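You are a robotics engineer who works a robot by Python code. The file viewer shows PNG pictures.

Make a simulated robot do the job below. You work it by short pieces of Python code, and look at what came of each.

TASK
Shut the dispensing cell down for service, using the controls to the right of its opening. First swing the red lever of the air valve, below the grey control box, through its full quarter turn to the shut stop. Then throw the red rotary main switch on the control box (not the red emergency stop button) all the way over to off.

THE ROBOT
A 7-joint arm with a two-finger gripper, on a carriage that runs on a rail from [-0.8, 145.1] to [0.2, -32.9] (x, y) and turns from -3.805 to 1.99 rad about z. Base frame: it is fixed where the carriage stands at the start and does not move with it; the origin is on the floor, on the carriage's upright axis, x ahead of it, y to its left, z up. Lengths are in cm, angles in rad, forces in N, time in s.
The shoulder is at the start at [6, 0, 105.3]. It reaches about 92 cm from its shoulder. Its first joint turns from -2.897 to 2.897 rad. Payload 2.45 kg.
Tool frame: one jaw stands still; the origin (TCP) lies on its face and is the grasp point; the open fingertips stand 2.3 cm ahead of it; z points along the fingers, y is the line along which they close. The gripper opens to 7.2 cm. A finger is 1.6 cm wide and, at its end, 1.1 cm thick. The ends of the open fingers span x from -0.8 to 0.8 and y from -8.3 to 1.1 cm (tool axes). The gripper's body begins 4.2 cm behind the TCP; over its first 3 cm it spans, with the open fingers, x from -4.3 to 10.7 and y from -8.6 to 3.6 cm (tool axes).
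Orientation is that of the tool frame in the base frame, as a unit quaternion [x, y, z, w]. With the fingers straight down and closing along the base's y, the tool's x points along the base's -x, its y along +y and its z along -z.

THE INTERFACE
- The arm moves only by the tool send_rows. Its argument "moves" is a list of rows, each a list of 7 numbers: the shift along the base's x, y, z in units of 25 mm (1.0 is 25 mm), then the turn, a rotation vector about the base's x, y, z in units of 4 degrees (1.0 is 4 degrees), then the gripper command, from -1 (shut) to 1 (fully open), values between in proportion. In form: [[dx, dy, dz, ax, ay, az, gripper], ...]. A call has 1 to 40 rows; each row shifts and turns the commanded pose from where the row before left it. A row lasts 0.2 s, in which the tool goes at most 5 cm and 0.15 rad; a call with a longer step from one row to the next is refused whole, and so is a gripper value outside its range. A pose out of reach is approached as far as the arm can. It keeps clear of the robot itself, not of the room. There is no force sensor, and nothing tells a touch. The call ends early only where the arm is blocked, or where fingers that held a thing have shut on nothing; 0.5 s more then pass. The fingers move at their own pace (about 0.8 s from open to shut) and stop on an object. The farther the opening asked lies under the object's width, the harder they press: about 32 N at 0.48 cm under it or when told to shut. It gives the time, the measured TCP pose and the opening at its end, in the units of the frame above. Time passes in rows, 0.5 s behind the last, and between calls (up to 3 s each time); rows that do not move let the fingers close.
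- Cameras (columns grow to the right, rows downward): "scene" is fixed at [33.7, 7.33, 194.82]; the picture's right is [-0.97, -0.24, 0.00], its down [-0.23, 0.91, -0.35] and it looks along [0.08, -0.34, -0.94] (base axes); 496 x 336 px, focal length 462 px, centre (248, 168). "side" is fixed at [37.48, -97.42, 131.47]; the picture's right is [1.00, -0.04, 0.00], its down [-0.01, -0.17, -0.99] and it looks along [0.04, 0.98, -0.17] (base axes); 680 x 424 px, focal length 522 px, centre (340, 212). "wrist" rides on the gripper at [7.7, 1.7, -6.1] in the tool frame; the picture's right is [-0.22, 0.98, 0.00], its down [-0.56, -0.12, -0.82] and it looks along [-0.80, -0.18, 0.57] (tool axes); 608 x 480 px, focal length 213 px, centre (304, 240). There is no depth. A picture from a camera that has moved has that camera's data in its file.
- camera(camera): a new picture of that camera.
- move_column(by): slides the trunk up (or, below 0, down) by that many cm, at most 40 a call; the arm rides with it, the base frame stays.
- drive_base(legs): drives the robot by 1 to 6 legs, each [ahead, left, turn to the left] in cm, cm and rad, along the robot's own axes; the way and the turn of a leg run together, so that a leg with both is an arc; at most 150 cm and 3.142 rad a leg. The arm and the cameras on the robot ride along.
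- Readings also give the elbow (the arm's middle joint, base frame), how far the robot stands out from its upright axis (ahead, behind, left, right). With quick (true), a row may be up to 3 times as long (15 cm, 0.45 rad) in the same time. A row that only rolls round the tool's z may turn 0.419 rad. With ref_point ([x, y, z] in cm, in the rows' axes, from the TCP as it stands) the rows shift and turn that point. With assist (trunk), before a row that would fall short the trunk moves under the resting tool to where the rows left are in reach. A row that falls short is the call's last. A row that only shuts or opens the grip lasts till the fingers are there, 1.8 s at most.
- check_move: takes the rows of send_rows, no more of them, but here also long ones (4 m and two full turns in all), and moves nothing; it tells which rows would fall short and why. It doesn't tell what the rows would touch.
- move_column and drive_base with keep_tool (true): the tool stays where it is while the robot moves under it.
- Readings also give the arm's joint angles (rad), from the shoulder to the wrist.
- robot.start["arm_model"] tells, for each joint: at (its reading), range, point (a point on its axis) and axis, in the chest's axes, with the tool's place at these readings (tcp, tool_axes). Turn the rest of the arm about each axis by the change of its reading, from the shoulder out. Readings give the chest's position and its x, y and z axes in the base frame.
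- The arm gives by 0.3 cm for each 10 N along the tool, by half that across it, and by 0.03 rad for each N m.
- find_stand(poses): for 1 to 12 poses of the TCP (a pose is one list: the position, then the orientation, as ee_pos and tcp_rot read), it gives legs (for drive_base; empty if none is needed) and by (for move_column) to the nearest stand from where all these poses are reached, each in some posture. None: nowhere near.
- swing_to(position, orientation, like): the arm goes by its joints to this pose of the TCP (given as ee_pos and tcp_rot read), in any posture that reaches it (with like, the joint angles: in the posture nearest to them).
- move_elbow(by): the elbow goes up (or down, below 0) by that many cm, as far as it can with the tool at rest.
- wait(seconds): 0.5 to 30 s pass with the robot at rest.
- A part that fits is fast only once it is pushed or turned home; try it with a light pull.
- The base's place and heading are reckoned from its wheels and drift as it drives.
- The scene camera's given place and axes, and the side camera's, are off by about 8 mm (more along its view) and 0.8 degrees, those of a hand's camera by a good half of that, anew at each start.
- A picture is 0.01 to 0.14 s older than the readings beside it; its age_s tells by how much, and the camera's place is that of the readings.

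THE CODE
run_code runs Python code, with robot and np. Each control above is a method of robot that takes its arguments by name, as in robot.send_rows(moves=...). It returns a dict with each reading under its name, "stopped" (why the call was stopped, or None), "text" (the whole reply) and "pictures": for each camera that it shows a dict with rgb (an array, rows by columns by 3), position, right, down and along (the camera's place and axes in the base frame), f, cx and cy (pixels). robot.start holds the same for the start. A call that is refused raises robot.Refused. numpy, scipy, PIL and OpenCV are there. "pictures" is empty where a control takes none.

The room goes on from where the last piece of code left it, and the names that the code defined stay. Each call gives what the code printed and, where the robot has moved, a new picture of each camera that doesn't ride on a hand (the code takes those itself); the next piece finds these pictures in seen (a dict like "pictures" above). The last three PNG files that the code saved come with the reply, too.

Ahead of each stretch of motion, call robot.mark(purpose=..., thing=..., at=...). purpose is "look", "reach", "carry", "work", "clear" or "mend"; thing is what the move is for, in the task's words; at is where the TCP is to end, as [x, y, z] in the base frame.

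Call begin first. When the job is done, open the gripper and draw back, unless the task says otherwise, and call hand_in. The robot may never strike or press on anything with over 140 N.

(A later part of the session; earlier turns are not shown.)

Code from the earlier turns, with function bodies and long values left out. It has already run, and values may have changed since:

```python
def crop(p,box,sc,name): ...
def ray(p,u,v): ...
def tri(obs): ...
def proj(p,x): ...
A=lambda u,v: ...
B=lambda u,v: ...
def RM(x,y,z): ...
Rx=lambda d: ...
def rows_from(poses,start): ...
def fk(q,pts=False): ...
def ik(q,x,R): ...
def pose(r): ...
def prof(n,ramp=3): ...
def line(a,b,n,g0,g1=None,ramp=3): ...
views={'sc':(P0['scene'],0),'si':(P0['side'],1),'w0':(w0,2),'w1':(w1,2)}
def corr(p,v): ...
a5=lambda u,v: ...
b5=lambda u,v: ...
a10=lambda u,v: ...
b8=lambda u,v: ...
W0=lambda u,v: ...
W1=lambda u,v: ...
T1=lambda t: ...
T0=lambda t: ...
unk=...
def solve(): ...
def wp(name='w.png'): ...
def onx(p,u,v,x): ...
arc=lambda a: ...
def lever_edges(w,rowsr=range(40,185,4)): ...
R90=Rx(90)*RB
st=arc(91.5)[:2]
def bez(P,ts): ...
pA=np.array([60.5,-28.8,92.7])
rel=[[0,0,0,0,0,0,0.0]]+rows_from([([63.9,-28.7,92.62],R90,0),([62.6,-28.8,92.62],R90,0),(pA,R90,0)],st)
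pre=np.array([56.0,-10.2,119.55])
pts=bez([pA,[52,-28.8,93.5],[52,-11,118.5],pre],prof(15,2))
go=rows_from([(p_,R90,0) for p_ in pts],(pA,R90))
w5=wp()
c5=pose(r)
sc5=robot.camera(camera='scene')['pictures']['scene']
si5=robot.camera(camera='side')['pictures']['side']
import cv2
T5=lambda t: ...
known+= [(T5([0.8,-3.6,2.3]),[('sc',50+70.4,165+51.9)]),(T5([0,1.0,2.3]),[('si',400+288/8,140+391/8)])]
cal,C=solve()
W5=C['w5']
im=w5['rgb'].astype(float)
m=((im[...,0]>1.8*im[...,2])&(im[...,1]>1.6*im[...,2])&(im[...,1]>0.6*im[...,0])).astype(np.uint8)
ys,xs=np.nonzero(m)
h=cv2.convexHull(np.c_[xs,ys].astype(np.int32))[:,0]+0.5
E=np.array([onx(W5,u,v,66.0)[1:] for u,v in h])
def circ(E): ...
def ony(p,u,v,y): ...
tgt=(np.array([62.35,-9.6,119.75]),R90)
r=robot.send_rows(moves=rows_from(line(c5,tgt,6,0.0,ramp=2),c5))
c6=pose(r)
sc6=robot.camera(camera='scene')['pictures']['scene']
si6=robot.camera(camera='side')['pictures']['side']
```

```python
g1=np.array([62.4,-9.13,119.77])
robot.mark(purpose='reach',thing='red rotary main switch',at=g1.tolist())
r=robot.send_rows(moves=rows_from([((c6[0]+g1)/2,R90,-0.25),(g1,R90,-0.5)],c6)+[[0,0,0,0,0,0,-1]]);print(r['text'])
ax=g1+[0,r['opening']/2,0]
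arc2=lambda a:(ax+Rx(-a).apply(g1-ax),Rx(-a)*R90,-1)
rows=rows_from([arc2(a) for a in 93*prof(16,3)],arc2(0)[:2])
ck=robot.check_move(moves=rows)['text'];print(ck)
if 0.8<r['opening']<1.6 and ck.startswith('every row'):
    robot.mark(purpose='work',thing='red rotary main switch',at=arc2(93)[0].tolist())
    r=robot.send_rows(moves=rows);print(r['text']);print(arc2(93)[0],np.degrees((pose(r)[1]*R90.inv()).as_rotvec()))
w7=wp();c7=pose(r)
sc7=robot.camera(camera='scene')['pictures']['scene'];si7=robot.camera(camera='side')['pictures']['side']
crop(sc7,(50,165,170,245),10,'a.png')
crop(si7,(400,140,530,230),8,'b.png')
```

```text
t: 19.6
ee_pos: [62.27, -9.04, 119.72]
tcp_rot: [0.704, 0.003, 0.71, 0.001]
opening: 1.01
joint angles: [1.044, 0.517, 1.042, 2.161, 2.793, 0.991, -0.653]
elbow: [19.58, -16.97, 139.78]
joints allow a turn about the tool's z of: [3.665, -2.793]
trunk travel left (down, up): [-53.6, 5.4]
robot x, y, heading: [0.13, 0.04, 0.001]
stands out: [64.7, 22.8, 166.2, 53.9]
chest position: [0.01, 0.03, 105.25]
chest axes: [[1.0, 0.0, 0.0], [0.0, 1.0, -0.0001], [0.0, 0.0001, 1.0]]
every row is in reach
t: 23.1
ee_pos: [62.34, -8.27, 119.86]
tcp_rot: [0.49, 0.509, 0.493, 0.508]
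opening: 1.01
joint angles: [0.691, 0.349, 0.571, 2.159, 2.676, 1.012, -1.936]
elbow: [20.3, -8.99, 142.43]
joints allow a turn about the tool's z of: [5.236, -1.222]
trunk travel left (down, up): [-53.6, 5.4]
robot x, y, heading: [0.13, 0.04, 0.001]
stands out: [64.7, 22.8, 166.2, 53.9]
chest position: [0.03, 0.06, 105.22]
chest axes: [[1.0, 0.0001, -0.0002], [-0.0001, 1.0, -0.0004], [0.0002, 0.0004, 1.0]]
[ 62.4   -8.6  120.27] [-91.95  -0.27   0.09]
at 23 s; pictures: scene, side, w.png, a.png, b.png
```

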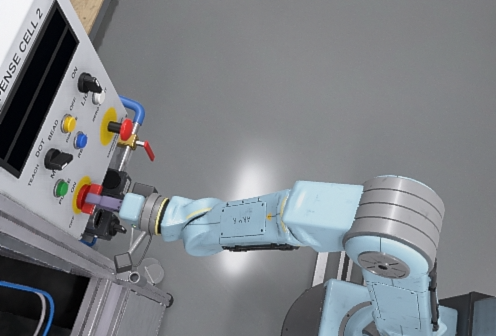

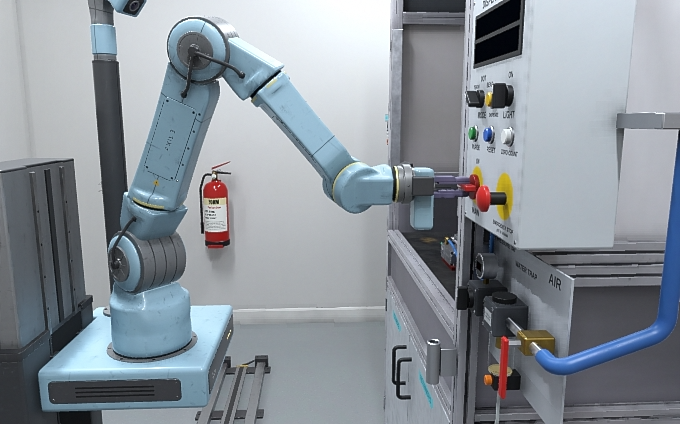

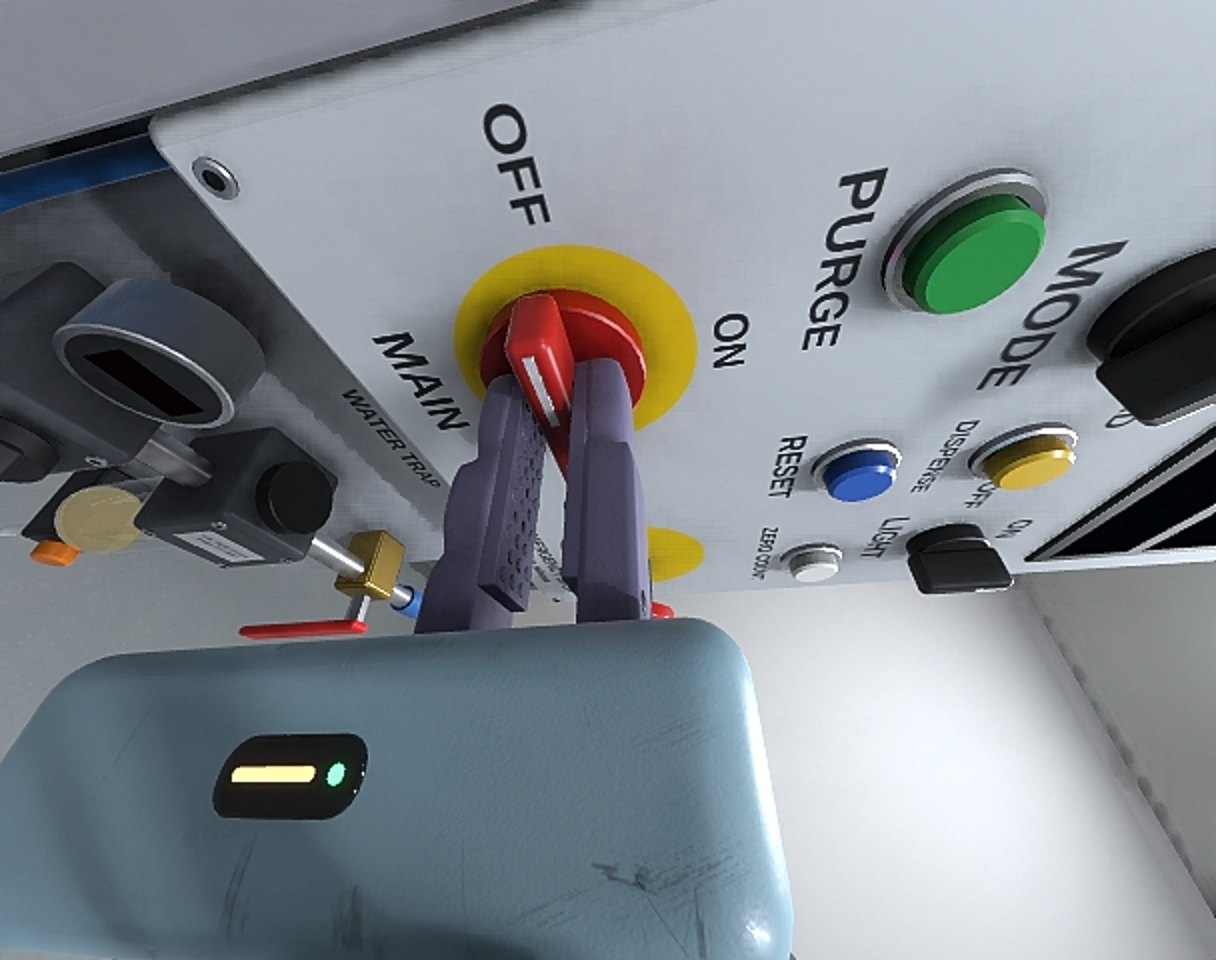

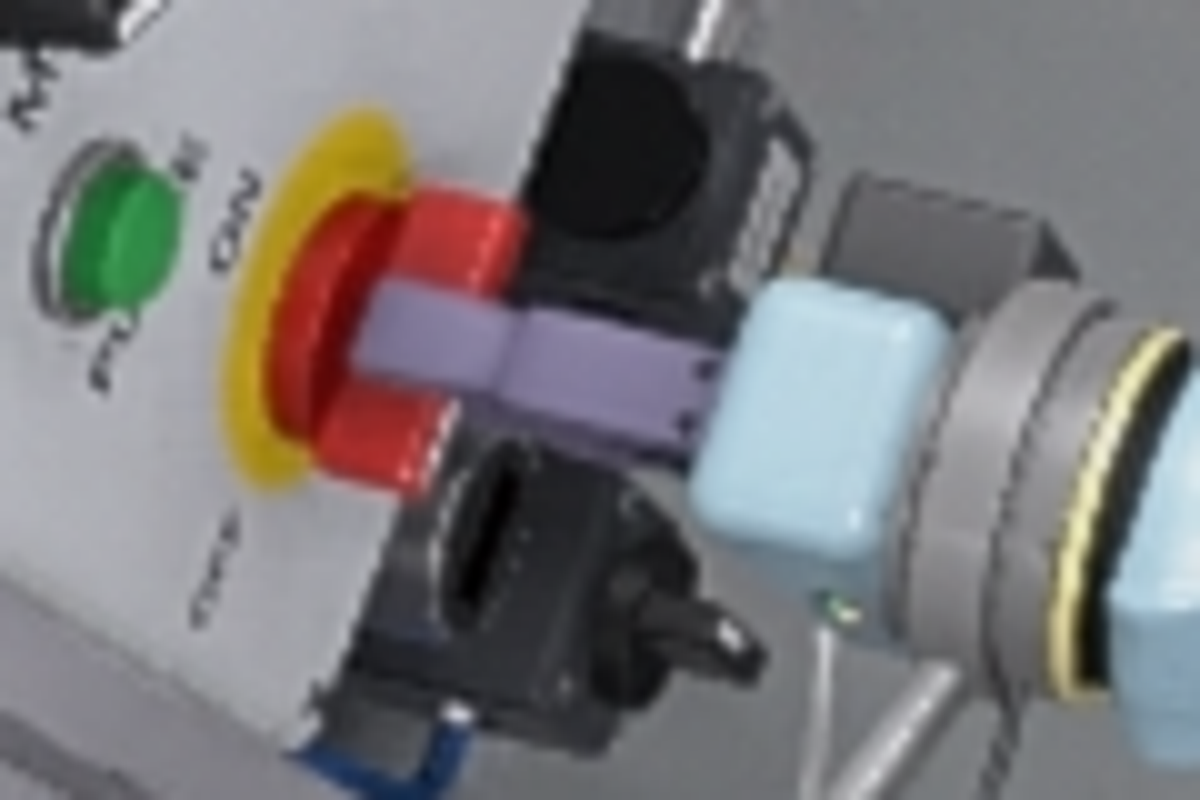

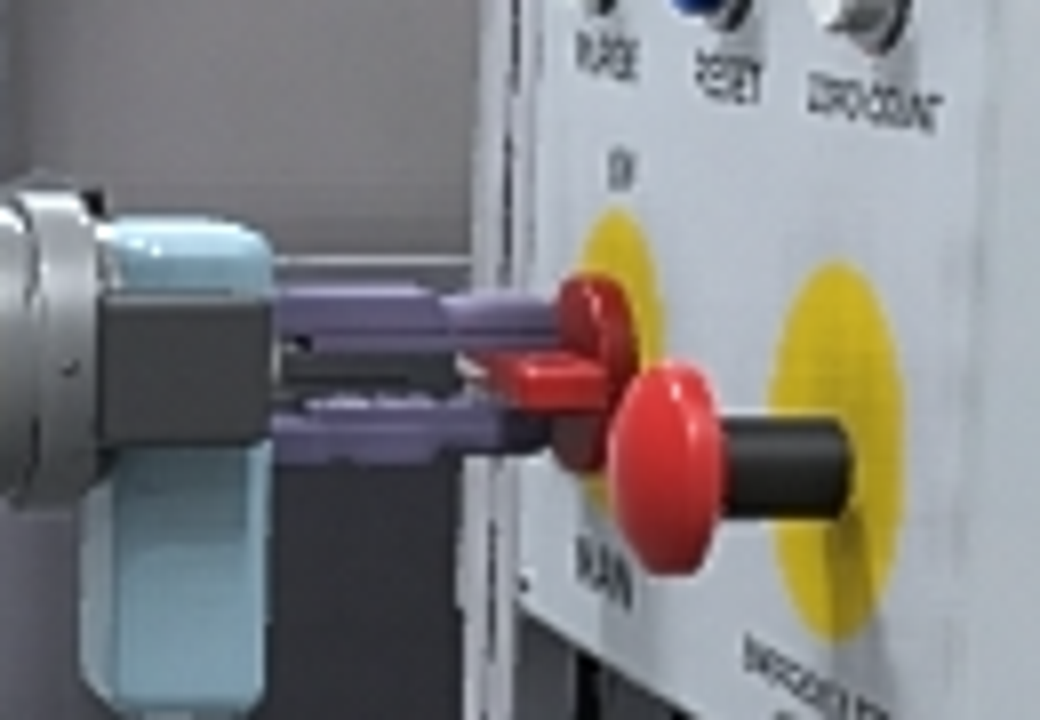

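```python
e0=arc2(93)[:2]
up=(e0[0]+[-0.4,0,0.35],e0[1])
end=(np.array([51.0,-8.6,120.7]),e0[1])
rows=[[0,0,0,0,0,0,0.0]]+rows_from([(up[0],up[1],0.0)]+line(up,end,7,0.1,1.0,ramp=2),e0)
rows=[rw[:6]+[min(1.0,rw[6])] for rw in rows]
print(robot.check_move(moves=rows)['text'])
robot.mark(purpose='clear',thing='red rotary main switch',at=end[0].tolist())
r=robot.send_rows(moves=rows);print(r['text'])
w8=wp()
sc8=robot.camera(camera='scene')['pictures']['scene'];si8=robot.camera(camera='side')['pictures']['side']
crop(sc8,(40,60,200,280),5,'a.png')
crop(si8,(440,150,600,424),5,'b.png')
```

```text
every row is in reach
t: 25.8
ee_pos: [51.09, -8.46, 120.58]
tcp_rot: [0.486, 0.513, 0.488, 0.513]
opening: 6.99
joint angles: [0.801, 0.093, 0.517, 2.475, 2.475, 1.175, -1.799]
elbow: [12.24, -3.71, 145.38]
joints allow a turn about the tool's z of: [5.411, -1.222]
trunk travel left (down, up): [-53.6, 5.4]
robot x, y, heading: [0.13, 0.04, 0.001]
stands out: [53.4, 22.8, 166.2, 53.9]
chest position: [0.03, 0.01, 105.22]
chest axes: [[1.0, 0.0, -0.0002], [0.0, 1.0, 0.0001], [0.0002, -0.0001, 1.0]]
at 26 s; pictures: scene, side, w.png, a.png, b.png
```

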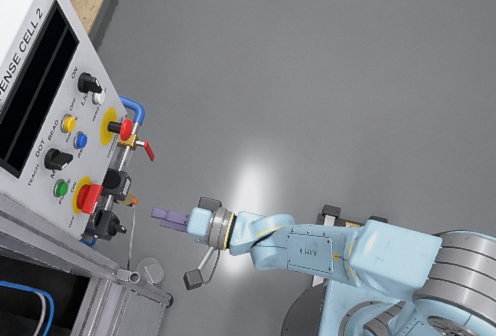

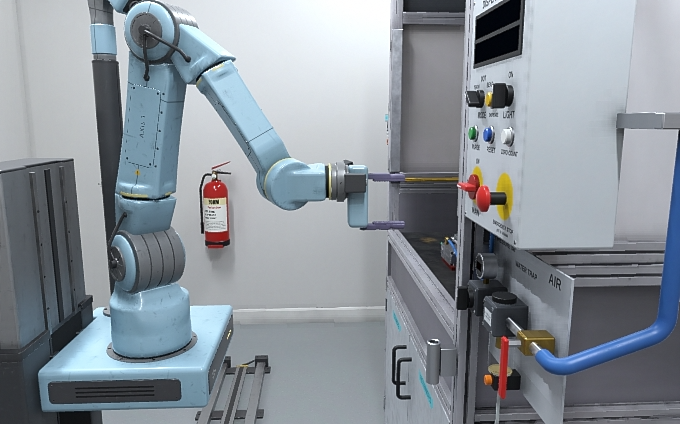

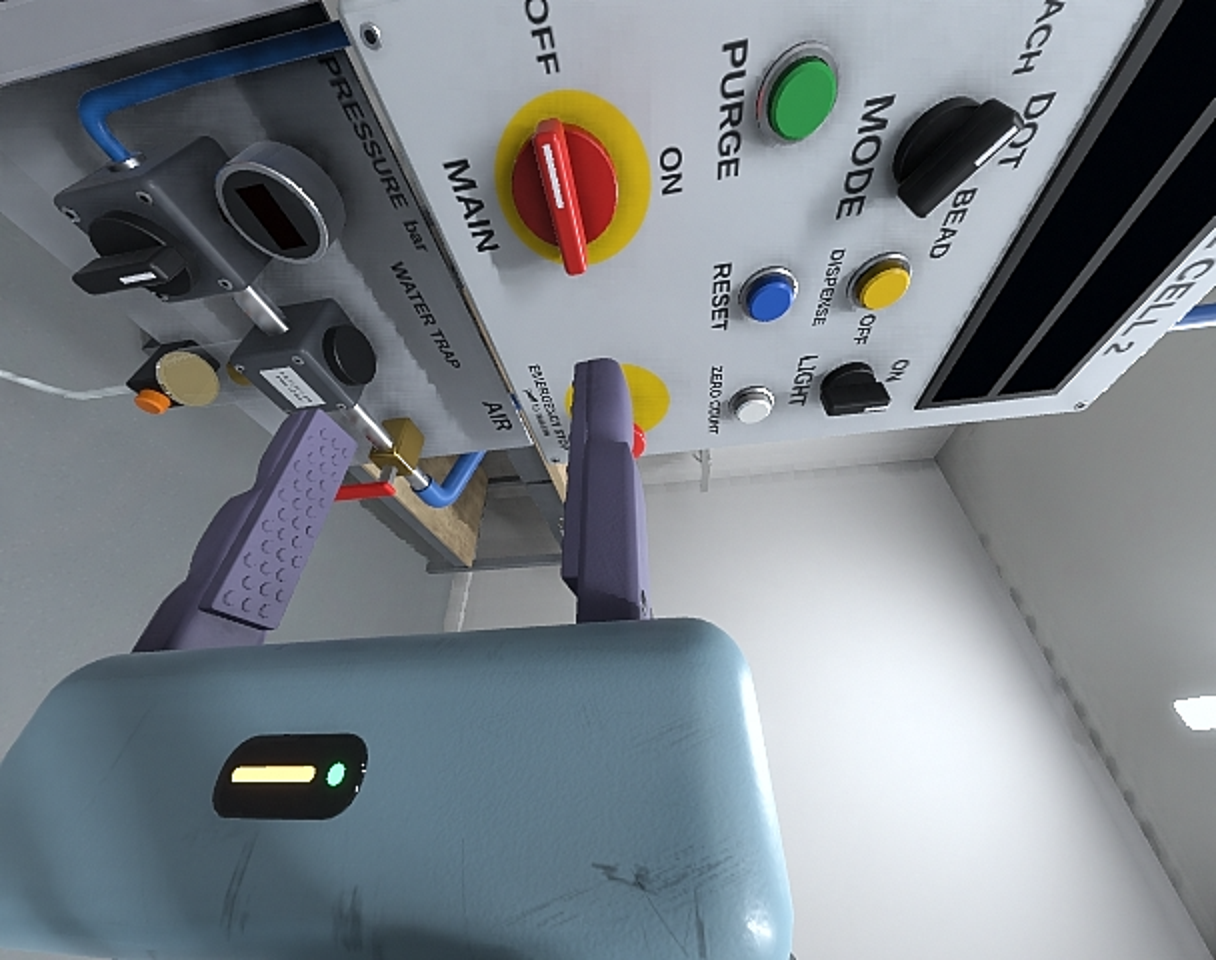

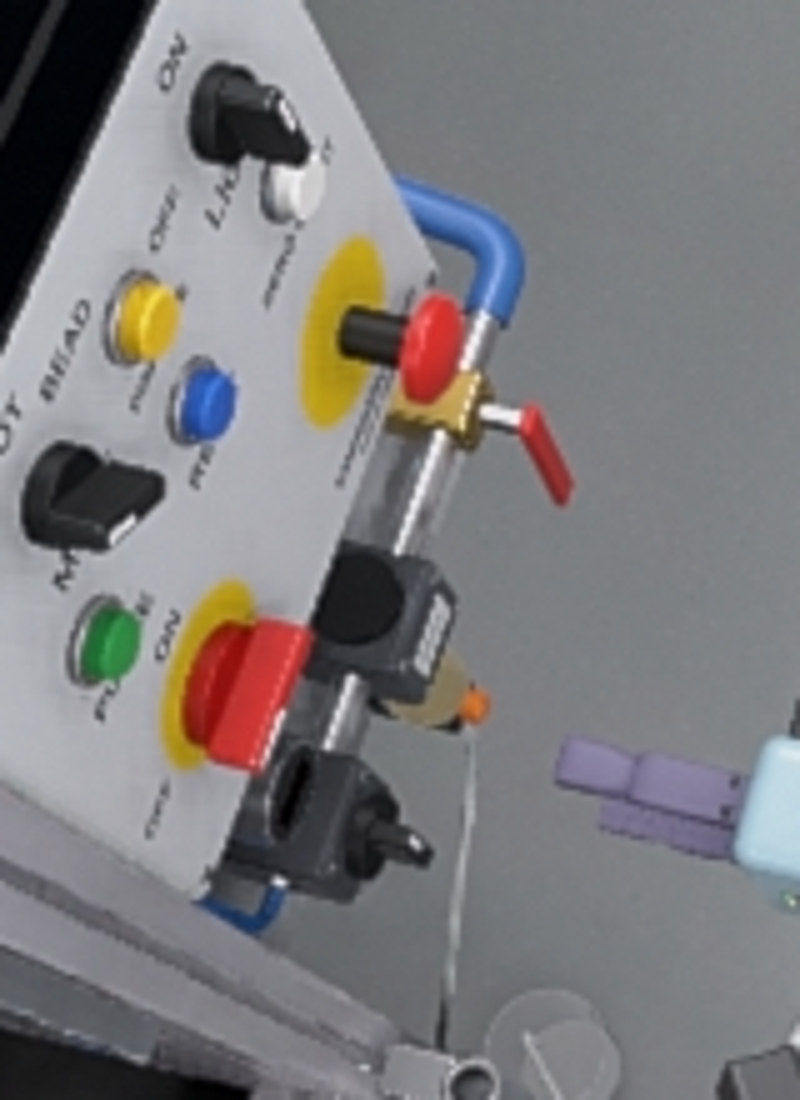

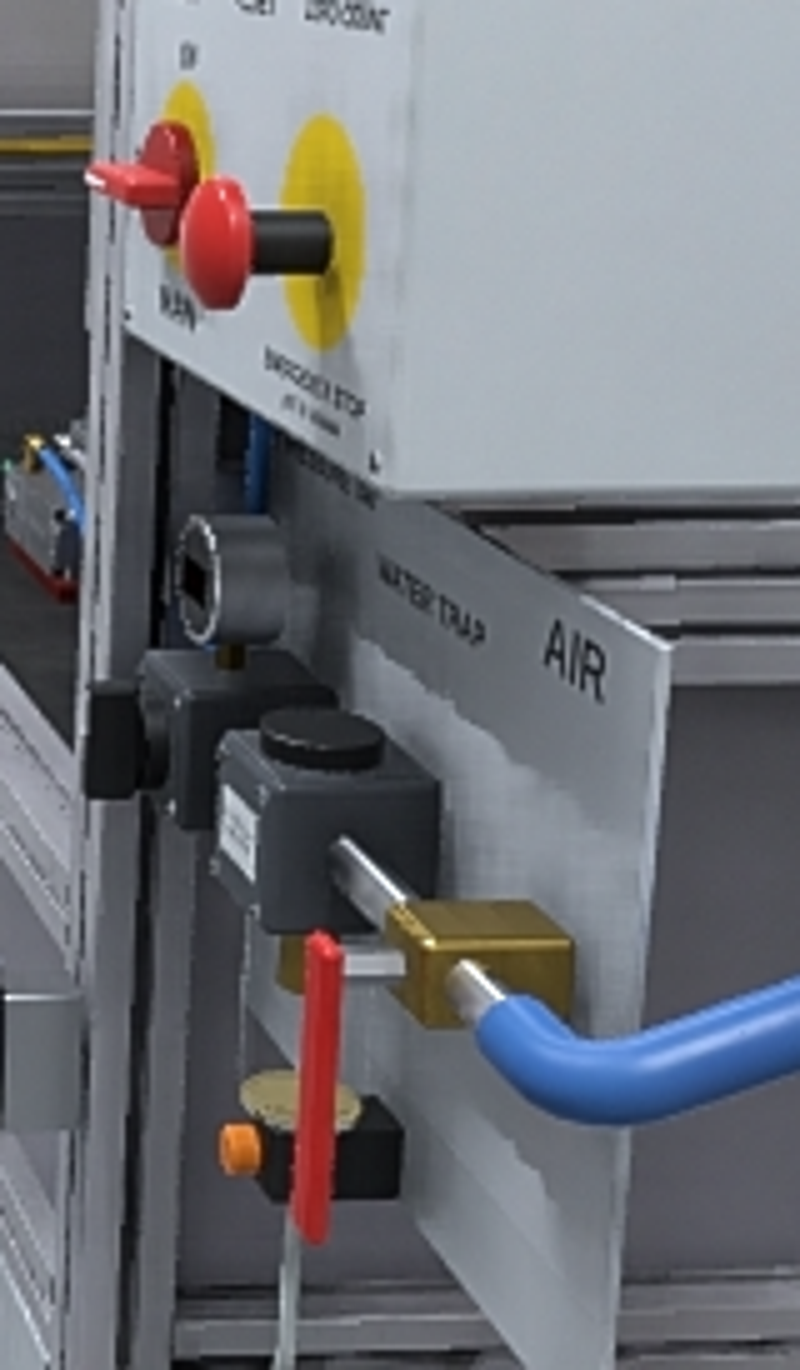

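```python
W8=corr(w8,cal[12:18])
a_=onx(W8,546/2,135/2,63.35);b_=onx(W8,576/2,273/2,63.35);d=a_-b_
print('switch',a_,b_,np.degrees(np.arctan2(d[1],d[2])))
def red(im,box):
    x=im[box[1]:box[3],box[0]:box[2]].astype(float);m=(x[...,0]>1.8*x[...,1])&(x[...,0]>1.8*x[...,2]);ys,xs=np.nonzero(m);return xs.mean(),ys.mean(),len(xs)
print(red(sc5['rgb'],(141,138,165,168)),red(sc8['rgb'],(141,138,165,168)))
a_=onx(C['w5'],922/2,490/2,65.0);b_=onx(C['w5'],878/2,553/2,65.0);d=b_-a_
print('lever',a_,b_,np.degrees(np.arctan2(-d[2],-d[1])))
```

```text
switch [ 63.35  -6.04 119.48] [ 63.35 -10.97 119.44] 89.62497347990431
(np.float64(7.471264367816092), np.float64(12.275862068965518), 87) (np.float64(7.5), np.float64(12.272727272727273), 88)
lever [ 65.   -27.41 100.3 ] [ 65.   -27.43  90.77] 89.88545745470121
at 26 s; pictures: none, as the robot has not moved
```

Request:
hand_in()

```text
Handed in.
```

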